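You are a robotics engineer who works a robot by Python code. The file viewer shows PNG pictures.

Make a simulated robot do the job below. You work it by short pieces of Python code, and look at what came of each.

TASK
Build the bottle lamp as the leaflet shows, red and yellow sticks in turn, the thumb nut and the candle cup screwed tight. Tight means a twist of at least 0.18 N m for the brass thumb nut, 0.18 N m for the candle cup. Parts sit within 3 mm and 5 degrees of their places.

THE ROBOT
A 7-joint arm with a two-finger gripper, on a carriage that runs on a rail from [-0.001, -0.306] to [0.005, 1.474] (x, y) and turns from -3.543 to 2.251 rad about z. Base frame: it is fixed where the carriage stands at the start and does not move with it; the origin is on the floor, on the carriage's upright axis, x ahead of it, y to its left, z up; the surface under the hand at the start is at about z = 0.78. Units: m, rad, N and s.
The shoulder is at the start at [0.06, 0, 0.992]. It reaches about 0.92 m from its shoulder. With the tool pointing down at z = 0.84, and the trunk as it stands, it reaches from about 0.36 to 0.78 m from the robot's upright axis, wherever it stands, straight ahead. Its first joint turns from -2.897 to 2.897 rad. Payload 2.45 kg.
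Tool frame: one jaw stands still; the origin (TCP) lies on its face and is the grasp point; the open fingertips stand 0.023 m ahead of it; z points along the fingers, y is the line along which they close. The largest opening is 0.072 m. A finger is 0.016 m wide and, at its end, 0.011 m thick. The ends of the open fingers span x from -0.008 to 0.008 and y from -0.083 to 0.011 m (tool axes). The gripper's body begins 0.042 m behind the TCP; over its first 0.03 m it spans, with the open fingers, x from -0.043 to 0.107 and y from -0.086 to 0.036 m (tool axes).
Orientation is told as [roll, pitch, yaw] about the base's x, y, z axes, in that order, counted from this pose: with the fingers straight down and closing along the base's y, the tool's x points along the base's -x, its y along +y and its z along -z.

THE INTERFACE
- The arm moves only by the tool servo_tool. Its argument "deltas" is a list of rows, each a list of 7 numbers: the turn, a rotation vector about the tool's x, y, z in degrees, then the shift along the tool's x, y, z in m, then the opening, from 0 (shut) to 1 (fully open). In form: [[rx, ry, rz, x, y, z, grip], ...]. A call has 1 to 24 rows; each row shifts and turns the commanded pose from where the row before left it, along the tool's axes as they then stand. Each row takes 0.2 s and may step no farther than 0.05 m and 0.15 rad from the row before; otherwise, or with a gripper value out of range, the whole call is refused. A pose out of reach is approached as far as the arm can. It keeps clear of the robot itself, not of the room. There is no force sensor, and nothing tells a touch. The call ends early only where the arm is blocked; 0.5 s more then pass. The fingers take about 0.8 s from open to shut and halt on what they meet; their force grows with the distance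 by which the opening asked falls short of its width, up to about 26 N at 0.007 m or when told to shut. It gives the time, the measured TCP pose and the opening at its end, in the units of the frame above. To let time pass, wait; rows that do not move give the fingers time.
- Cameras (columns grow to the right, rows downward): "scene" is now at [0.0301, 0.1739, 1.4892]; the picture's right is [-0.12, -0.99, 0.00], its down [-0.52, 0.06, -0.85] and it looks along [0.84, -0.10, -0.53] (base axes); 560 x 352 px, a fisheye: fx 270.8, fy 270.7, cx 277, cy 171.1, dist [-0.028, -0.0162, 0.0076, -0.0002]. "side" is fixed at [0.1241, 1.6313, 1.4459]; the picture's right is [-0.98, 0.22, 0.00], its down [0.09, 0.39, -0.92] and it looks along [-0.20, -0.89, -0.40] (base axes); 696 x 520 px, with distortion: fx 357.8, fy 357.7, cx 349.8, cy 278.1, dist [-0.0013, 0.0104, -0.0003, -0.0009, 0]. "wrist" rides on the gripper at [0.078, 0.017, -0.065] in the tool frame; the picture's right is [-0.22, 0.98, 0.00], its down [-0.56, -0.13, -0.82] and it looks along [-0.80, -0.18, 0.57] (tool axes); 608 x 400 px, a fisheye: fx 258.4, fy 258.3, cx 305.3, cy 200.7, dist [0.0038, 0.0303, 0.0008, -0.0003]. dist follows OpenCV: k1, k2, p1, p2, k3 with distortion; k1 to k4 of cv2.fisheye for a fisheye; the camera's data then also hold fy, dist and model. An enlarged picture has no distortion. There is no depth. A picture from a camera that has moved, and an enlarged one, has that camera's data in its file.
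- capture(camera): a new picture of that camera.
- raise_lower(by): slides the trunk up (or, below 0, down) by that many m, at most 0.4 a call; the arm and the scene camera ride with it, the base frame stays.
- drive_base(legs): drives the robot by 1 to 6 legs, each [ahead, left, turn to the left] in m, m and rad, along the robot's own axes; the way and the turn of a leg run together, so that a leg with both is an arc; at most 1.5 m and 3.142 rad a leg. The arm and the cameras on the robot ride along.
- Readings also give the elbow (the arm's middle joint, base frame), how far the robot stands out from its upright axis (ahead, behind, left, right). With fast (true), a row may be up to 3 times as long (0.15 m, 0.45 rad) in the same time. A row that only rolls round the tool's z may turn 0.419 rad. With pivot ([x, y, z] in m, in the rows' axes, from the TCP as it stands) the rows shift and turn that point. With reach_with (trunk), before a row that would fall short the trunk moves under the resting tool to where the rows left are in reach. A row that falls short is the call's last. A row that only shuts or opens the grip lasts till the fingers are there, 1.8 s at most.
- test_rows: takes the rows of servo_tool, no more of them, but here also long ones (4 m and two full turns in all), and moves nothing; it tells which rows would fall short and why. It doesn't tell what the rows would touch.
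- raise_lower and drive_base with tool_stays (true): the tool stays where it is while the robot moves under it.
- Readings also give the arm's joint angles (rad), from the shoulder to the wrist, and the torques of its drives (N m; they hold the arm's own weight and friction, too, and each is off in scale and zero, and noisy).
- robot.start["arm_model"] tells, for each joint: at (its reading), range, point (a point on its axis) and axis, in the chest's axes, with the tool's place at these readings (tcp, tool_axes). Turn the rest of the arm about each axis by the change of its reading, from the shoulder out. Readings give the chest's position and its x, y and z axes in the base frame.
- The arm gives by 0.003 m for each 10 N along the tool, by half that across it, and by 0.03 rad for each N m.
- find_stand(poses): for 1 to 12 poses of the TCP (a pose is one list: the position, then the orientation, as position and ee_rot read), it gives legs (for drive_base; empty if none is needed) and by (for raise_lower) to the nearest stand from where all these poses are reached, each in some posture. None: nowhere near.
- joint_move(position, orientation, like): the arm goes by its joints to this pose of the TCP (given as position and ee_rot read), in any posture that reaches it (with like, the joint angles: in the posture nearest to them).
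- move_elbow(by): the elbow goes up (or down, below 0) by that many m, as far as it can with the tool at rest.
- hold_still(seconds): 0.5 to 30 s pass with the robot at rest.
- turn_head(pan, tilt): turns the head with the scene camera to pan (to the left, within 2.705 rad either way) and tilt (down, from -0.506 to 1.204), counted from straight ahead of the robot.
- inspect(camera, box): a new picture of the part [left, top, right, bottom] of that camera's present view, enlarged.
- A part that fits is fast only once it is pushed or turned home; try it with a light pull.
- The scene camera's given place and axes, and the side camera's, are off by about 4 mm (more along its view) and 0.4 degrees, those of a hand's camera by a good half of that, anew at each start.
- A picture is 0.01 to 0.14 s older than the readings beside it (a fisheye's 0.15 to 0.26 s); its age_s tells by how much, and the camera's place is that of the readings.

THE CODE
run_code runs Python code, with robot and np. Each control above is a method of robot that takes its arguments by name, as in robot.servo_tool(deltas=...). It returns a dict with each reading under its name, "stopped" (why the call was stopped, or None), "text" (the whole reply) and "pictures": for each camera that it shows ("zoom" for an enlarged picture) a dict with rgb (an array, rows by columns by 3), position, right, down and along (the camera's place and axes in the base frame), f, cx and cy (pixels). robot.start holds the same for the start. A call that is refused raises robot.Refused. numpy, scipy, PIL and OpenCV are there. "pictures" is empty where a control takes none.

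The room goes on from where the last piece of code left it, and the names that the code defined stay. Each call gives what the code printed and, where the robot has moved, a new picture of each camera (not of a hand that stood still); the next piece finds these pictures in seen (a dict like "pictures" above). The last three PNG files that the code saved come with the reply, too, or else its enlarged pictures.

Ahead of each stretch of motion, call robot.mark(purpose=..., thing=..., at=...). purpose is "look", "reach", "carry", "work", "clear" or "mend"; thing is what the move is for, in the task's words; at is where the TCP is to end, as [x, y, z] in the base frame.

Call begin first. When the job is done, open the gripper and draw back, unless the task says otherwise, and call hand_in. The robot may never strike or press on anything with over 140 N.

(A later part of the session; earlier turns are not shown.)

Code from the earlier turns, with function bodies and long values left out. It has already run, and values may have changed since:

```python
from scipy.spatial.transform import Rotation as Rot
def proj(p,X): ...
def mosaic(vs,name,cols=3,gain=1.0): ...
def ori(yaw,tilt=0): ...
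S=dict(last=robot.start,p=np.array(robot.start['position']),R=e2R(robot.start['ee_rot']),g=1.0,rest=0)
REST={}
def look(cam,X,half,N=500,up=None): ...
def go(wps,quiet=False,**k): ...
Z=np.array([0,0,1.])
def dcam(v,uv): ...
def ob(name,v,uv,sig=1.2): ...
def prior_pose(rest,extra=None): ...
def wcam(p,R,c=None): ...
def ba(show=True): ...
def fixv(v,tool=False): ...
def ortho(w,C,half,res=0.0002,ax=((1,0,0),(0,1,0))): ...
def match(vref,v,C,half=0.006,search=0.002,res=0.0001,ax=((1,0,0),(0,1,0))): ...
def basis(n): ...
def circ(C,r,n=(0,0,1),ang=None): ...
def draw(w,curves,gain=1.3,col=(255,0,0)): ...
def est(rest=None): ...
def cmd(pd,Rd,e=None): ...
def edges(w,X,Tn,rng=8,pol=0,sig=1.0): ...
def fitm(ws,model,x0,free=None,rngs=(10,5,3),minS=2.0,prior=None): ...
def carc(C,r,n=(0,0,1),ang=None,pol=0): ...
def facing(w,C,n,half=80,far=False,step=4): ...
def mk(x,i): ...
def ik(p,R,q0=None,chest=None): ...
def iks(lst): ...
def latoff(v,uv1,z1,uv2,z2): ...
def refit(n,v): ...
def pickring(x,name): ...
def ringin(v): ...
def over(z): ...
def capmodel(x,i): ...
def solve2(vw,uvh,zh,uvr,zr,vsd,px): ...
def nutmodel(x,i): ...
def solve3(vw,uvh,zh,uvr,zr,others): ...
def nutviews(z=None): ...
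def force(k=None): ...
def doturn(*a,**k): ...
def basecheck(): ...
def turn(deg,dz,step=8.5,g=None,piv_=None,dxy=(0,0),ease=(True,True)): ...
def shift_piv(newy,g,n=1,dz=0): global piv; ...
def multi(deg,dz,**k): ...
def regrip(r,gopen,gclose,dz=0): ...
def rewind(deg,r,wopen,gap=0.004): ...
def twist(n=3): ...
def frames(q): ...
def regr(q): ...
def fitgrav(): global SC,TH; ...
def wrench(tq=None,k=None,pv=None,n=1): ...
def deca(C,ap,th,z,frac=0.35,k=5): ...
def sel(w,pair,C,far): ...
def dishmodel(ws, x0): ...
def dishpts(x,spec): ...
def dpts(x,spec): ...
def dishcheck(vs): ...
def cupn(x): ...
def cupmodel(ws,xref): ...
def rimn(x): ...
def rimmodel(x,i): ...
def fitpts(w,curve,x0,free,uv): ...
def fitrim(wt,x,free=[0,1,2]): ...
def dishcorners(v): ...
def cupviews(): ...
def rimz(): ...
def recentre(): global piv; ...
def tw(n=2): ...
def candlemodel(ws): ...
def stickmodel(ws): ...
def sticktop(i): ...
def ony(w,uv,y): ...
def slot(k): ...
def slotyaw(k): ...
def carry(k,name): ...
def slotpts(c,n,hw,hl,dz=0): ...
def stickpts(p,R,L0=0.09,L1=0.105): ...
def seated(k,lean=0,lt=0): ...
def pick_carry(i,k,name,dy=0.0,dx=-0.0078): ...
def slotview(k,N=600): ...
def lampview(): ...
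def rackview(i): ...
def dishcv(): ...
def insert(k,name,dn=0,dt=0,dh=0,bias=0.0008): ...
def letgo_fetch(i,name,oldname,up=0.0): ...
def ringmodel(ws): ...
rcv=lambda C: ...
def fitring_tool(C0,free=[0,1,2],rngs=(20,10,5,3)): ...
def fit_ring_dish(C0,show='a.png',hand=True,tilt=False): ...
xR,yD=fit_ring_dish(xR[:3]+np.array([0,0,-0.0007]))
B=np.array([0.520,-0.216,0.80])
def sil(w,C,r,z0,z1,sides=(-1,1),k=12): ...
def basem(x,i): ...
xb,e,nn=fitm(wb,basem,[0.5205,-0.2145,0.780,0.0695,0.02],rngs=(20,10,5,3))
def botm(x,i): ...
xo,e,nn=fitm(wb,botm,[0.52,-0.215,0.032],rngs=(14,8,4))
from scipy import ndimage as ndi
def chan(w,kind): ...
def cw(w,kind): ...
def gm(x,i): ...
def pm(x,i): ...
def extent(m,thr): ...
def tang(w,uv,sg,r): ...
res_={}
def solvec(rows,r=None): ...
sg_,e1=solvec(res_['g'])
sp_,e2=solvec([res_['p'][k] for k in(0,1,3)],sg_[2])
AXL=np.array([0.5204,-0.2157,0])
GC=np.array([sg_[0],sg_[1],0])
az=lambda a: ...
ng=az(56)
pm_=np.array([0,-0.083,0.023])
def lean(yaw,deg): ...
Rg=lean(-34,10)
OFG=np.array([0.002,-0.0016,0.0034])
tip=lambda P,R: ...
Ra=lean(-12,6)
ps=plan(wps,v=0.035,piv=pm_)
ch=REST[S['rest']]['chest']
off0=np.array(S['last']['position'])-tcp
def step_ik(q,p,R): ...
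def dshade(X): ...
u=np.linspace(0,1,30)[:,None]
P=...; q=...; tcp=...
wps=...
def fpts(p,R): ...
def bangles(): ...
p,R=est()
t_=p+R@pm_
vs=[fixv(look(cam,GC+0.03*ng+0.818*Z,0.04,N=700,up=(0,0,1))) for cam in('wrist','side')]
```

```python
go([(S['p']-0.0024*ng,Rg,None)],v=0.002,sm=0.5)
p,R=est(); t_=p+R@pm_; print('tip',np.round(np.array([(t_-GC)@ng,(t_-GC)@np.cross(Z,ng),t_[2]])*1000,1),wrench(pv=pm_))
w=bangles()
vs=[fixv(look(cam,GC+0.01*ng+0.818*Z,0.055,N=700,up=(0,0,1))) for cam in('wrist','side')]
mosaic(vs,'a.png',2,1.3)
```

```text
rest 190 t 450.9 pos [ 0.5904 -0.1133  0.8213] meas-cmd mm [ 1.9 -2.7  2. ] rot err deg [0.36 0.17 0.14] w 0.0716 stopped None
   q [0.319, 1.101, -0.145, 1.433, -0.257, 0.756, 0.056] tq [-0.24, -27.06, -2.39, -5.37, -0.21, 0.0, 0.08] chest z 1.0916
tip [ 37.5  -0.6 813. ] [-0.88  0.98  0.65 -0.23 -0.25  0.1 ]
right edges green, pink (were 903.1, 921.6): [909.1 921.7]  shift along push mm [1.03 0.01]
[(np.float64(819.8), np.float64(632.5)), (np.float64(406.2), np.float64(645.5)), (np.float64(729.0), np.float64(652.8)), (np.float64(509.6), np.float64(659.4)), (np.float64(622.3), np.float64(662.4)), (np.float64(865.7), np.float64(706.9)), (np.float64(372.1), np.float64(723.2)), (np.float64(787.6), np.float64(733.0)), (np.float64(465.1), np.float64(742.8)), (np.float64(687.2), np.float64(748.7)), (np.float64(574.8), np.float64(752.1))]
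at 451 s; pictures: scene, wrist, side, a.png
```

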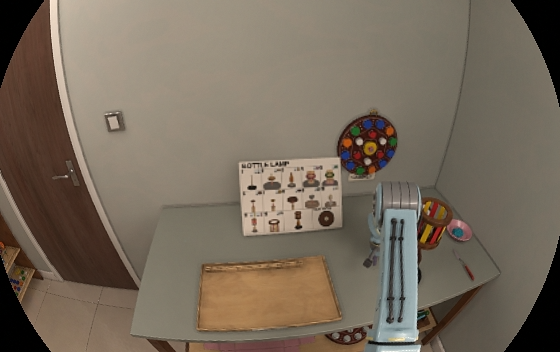

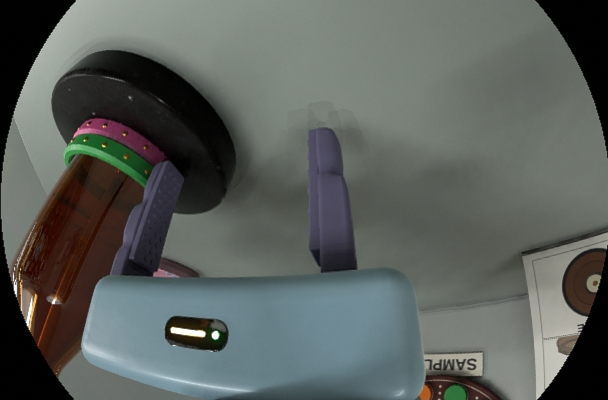

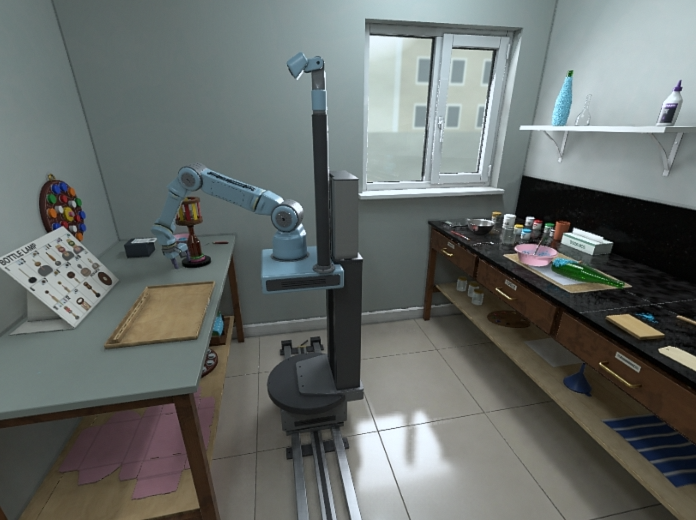

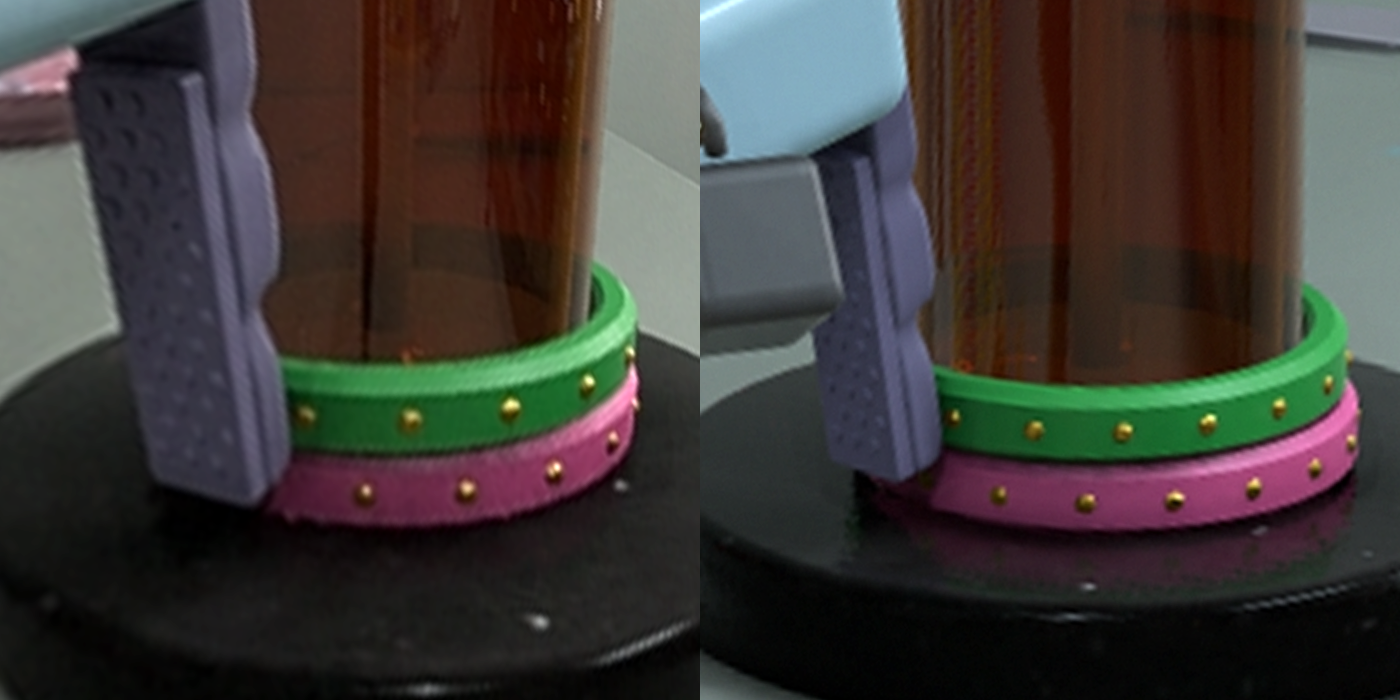

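```python
go([(S['p']-0.0008*ng,Rg,None)],v=0.002,sm=0.5)
w=bangles()
```

```text
rest 191 t 451.4 pos [ 0.5902 -0.1152  0.8227] meas-cmd mm [ 2.1 -3.9  3.4] rot err deg [0.36 0.17 0.14] w 0.0721 stopped None
   q [0.321, 1.1, -0.145, 1.433, -0.258, 0.757, 0.054] tq [0.19, -26.69, -2.38, -5.6, -0.22, 0.18, 0.02] chest z 1.0916
right edges green, pink (were 903.1, 921.6): [915.1 922.2]  shift along push mm [2.08 0.1 ]
[(np.float64(826.4), np.float64(629.1)), (np.float64(412.9), np.float64(642.9)), (np.float64(735.6), np.float64(650.5)), (np.float64(515.8), np.float64(658.0)), (np.float64(629.1), np.float64(660.2)), (np.float64(866.0), np.float64(706.8)), (np.float64(373.3), np.float64(722.4)), (np.float64(787.9), np.float64(733.0)), (np.float64(465.8), np.float64(742.8)), (np.float64(687.9), np.float64(748.0)), (np.float64(575.2), np.float64(752.3))]
at 451 s; pictures: scene, wrist, side, 1219_zoom.png
```

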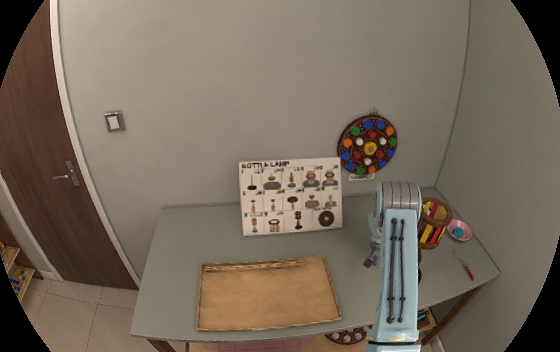

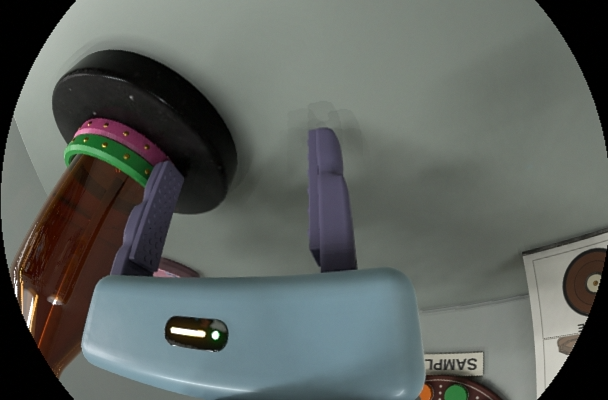

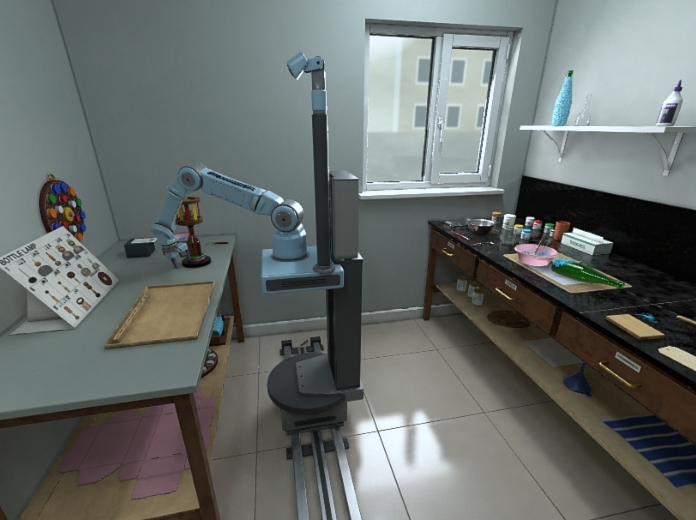

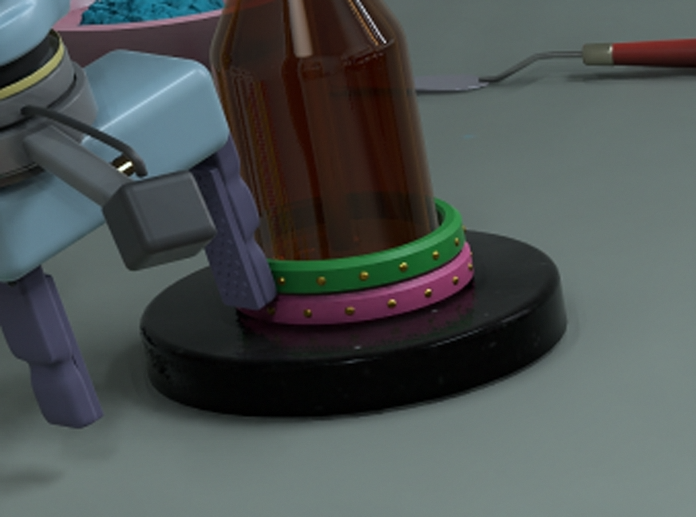

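```python
pend=np.array([0.55,0.12,0.98]); Re=ori(-34)
robot.mark(purpose='clear',thing='green bangle',at=list(pend))
p0=S['p'].copy()
go([(p0+0.02*ng+0.002*Z,Rg,None,0.012),(p0+0.03*ng+np.array([0,0.04,0.04]),Rg,None,0.03),(pend,Re,None)],v=0.04,sm=1.5)
wb=[fixv(look(cam,B+0.01*Z,0.075,N=1200)) for cam in('side','scene')]
for kind in 'gp':
    rows=[]
    for i,w in enumerate(wb):
        a=w['rgb'].astype(float)
        m=(a[...,1]-np.maximum(a[...,0],a[...,2])) if kind=='g' else np.minimum(a[...,0]-a[...,1],(a[...,2]-a[...,1])*2.5)
        m[:500]=0; l,r_=extent(m,12); rows+=[(w,l,-1),(w,r_,1)]
    res_[kind]=rows
sg2,e1=solvec(res_['g']); sp2,e2=solvec([res_['p'][k] for k in(0,1,3)],sg2[2])
xb,e,nn=fitm(wb,basem,xb,rngs=(8,5,3)); xo,e,nn=fitm(wb,botm,xo,rngs=(8,4))
print('base',np.round(xb*1000,1),'bottle',np.round(xo*1000,1),e1,e2)
for nme,a,b in(('green-base',sg2,xb),('pink-base',sp2,xb),('green-bottle',sg2,xo),('pink-bottle',sp2,xo),('green-pink',sg2,sp2),('bottle-base',xo,xb)):
    d=(a[:2]-b[:2])*1000; print(nme,np.round(d,1),round(np.linalg.norm(d),2))
xR,yD=fit_ring_dish(xR[:3],show='b.png')
mosaic([fixv(look(cam,B+0.15*Z,0.19,N=900)) for cam in('side','scene')],'a.png',2,1.3)
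```

```text
rest 192 t 454.1 pos [0.5522 0.1191 0.9815] meas-cmd mm [ 2.2 -0.9  1.5] rot err deg [-0.03 -0.05 -0.21] w 0.0721 stopped None
   q [0.007, 0.625, -0.07, 1.873, -0.126, 0.75, 0.283] tq [0.3, -19.96, -1.16, -6.01, 0.02, 0.16, 0.0] chest z 1.0915
Traceback (most recent call last):
  File "code163", line 11, in <module>
    m[:500]=0; l,r_=extent(m,12); rows+=[(w,l,-1),(w,r_,1)]
                    ~~~~~~^^^^^^
  File "code156", line 2, in extent
    m=ndi.gaussian_filter(m,1.0); lab,nl=ndi.label(m>thr); sz=ndi.sum(m>thr,lab,range(1,nl+1)); k=1+np.argmax(sz); M=lab==k
                                                                                                    ~~~~~~~~~^^^^
ValueError: attempt to get argmax of an empty sequence
at 454 s; pictures: scene, wrist, side, 1223_zoom.png, 1225_zoom.png
```

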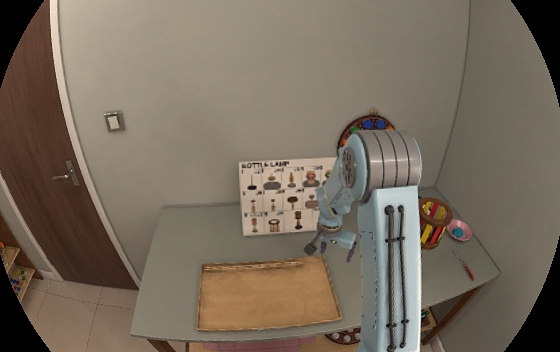

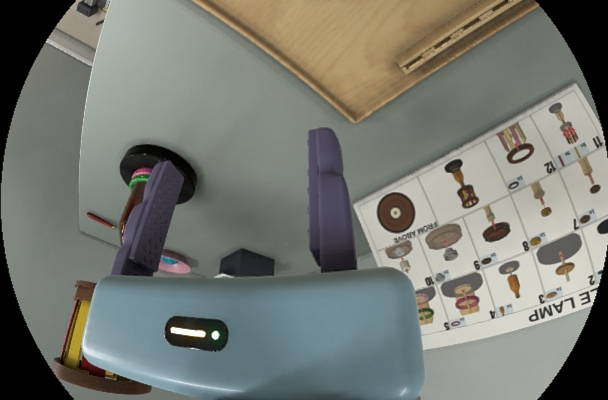

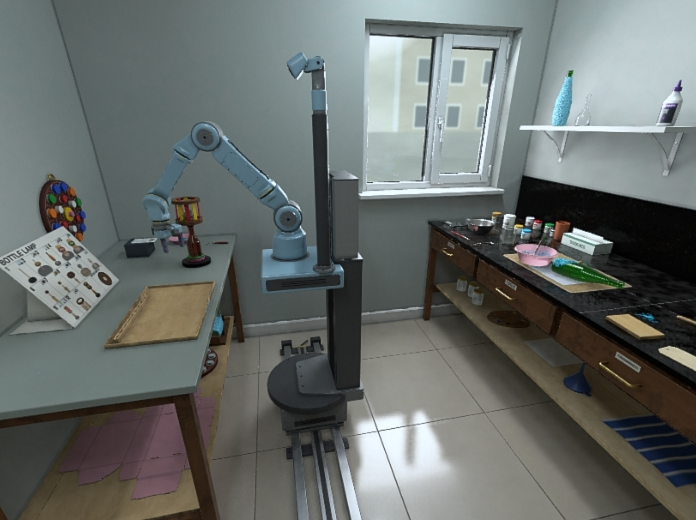

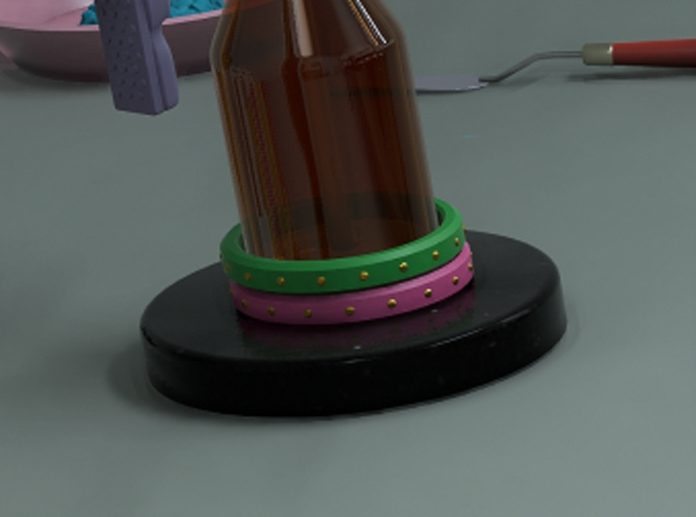

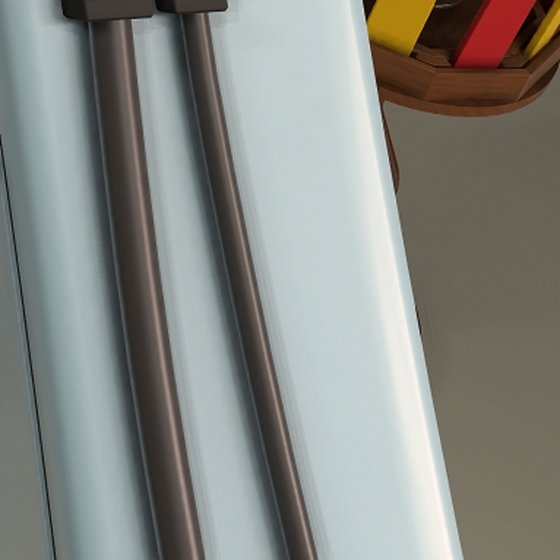

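```python
w=bangles(); a=w['rgb'].astype(float)
for kind in 'gp':
    m=(a[...,1]-np.maximum(a[...,0],a[...,2])) if kind=='g' else np.minimum(a[...,0]-a[...,1],(a[...,2]-a[...,1])*2.5)
    m[:500]=0; l,r_=extent(m,12); print(kind,'centre px',round((l[0]+r_[0])/2,1))
print('base centre px',proj(w,[[0.5204,-0.2157,0.81]]))
xR,yD=fit_ring_dish(xR[:3],show='b.png')
mosaic([fixv(look('side',B+0.15*Z,0.19,N=900)),fixv(look('wrist',B+0.012*Z,0.08,N=900,up=(0,0,1)))],'a.png',2,1.3)
```

```text
right edges green, pink (were 903.1, 921.6): [915.3 922.1]  shift along push mm [2.12 0.09]
[(np.float64(330.4), np.float64(618.4)), (np.float64(826.5), np.float64(629.2)), (np.float64(412.4), np.float64(643.0)), (np.float64(735.6), np.float64(650.5)), (np.float64(515.6), np.float64(658.0)), (np.float64(628.7), np.float64(660.1)), (np.float64(309.3), np.float64(693.5)), (np.float64(865.9), np.float64(706.9)), (np.float64(374.0), np.float64(722.6)), (np.float64(788.0), np.float64(733.1)), (np.float64(465.7), np.float64(743.1)), (np.float64(687.7), np.float64(748.4)), (np.float64(575.4), np.float64(752.5))]
g centre px 593.0
p centre px 601.6
base centre px [[588.1818 638.469 ]]
ring [ 520.  -215.4 1110.2] tilt [-0.09  0.32] R 63.7 0.56 430
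dish plate [ 520.3 -215.1  994.8   61.3] 0.35 62
ring - dish mm [ -0.3  -0.3 115.5]
at 454 s; pictures: b.png, a.png
```

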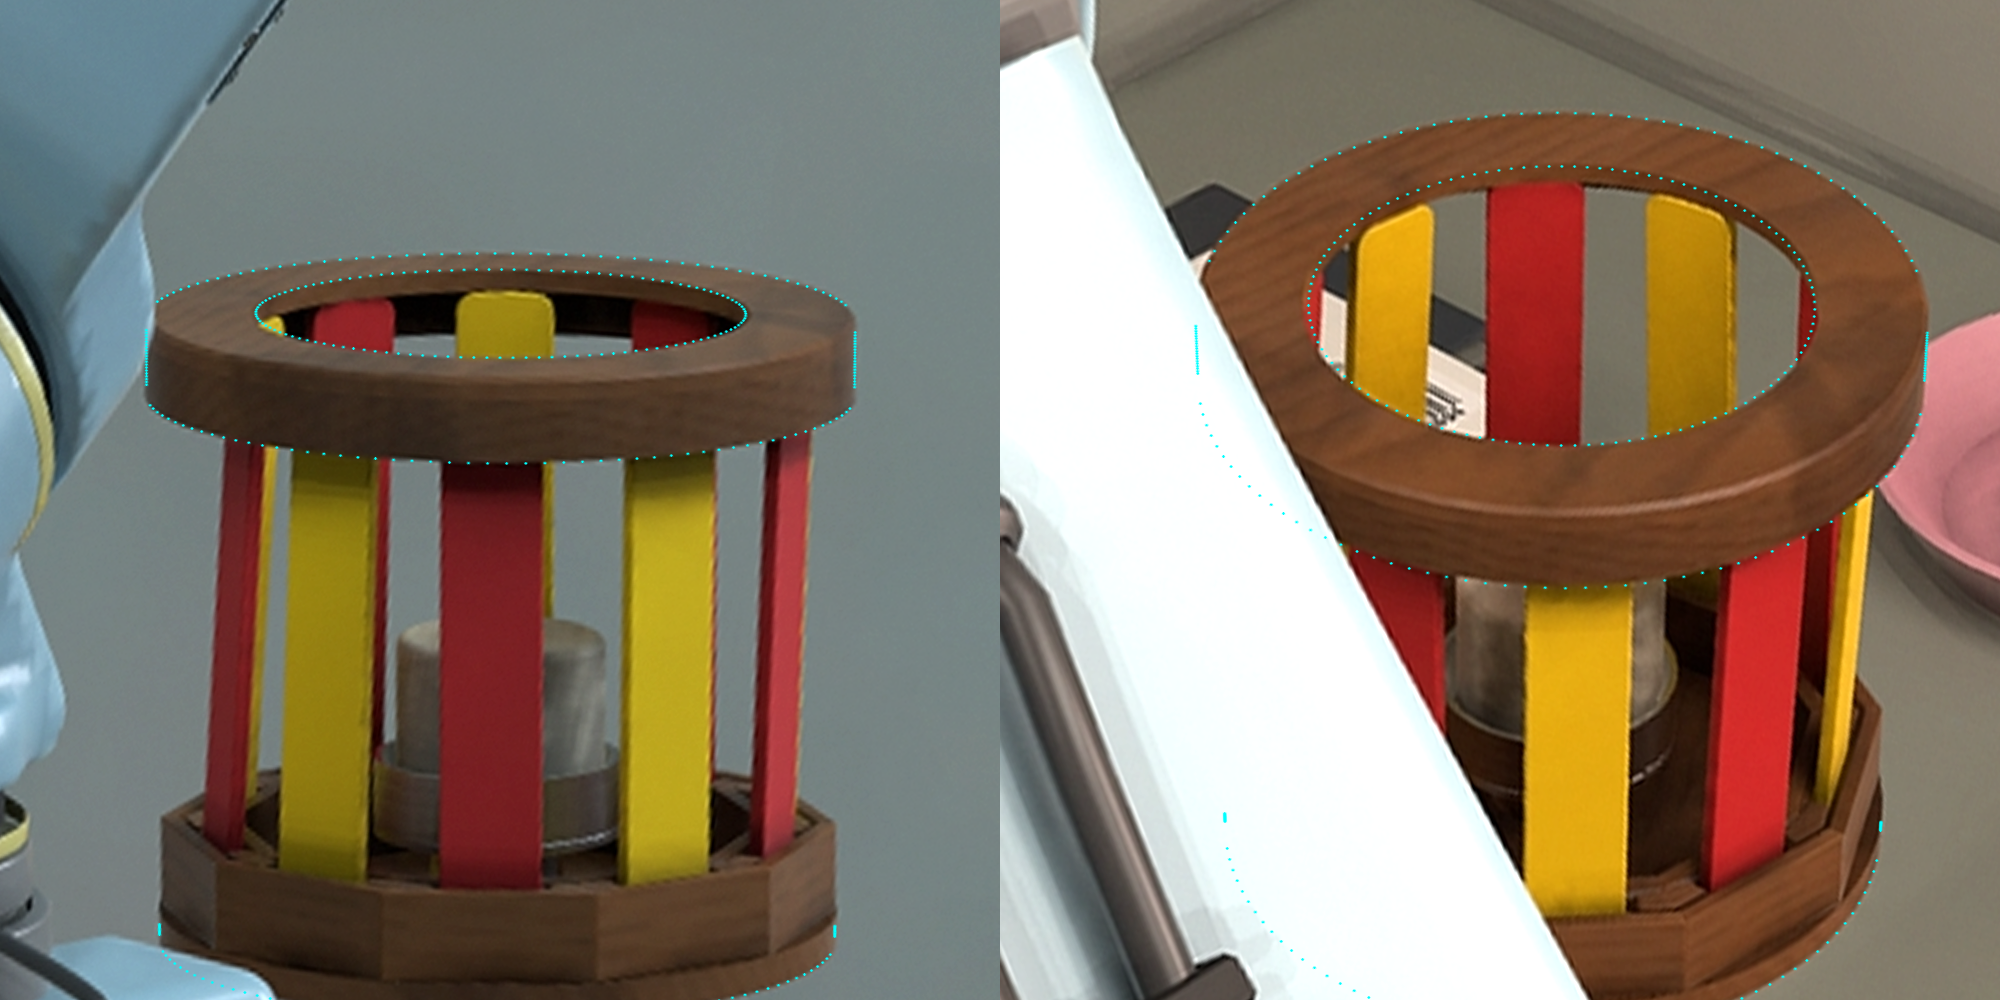

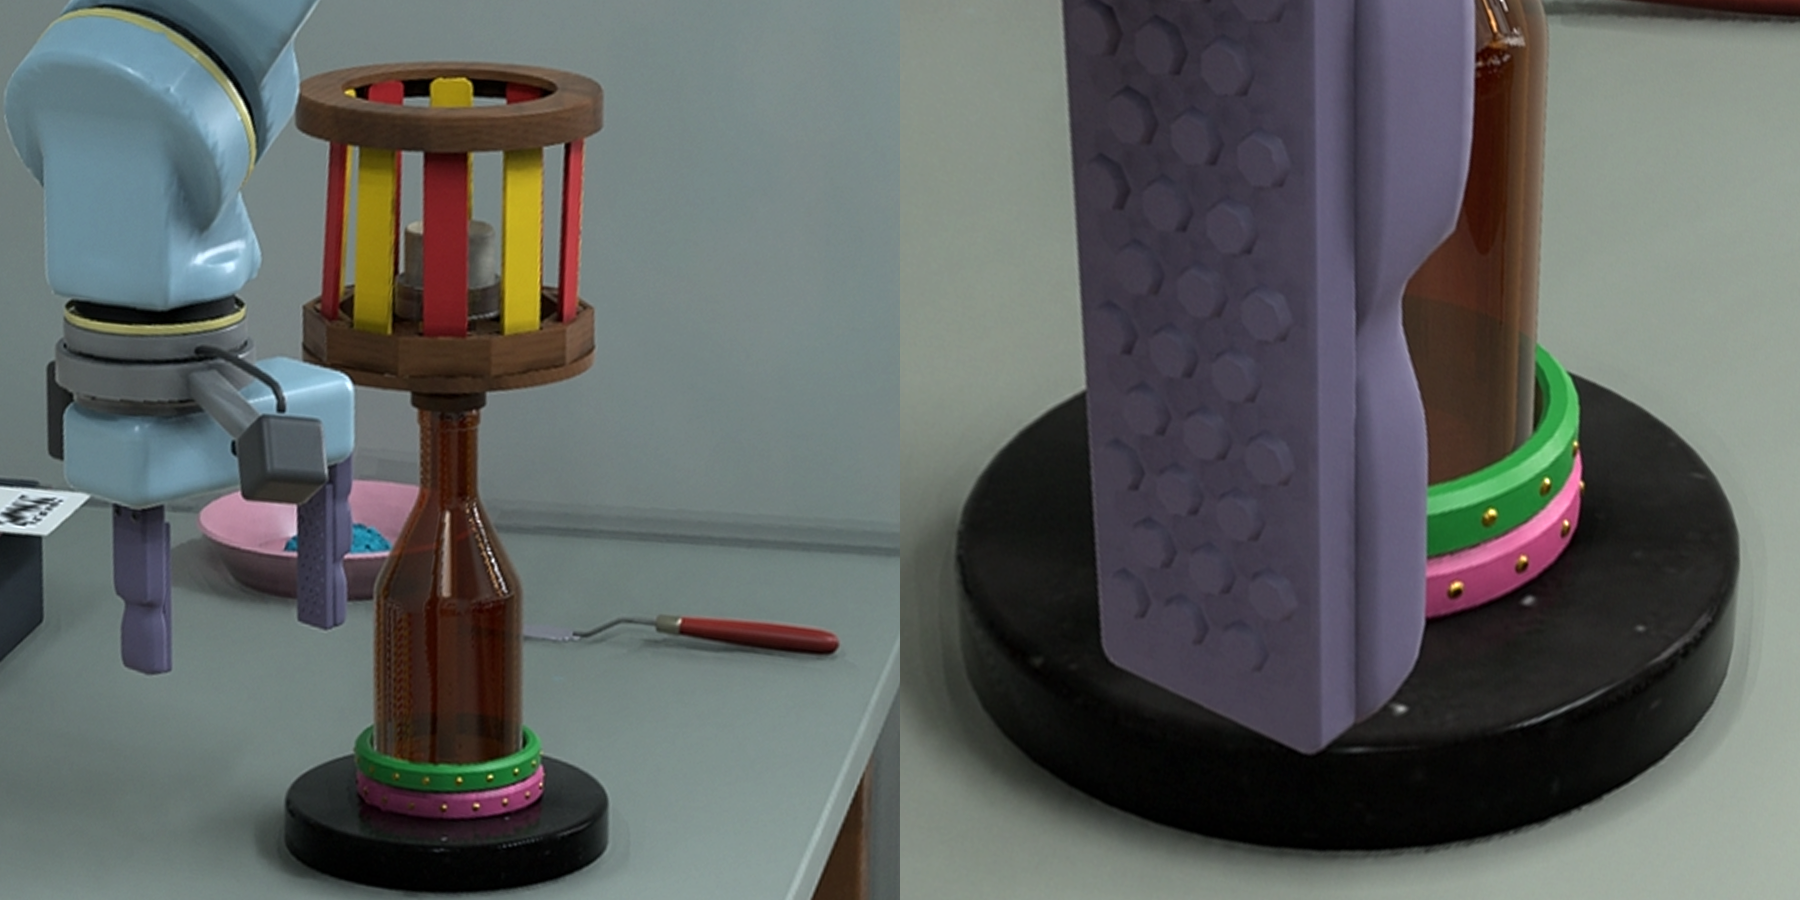

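Request:
hand_in()

```text
Handed in.
```

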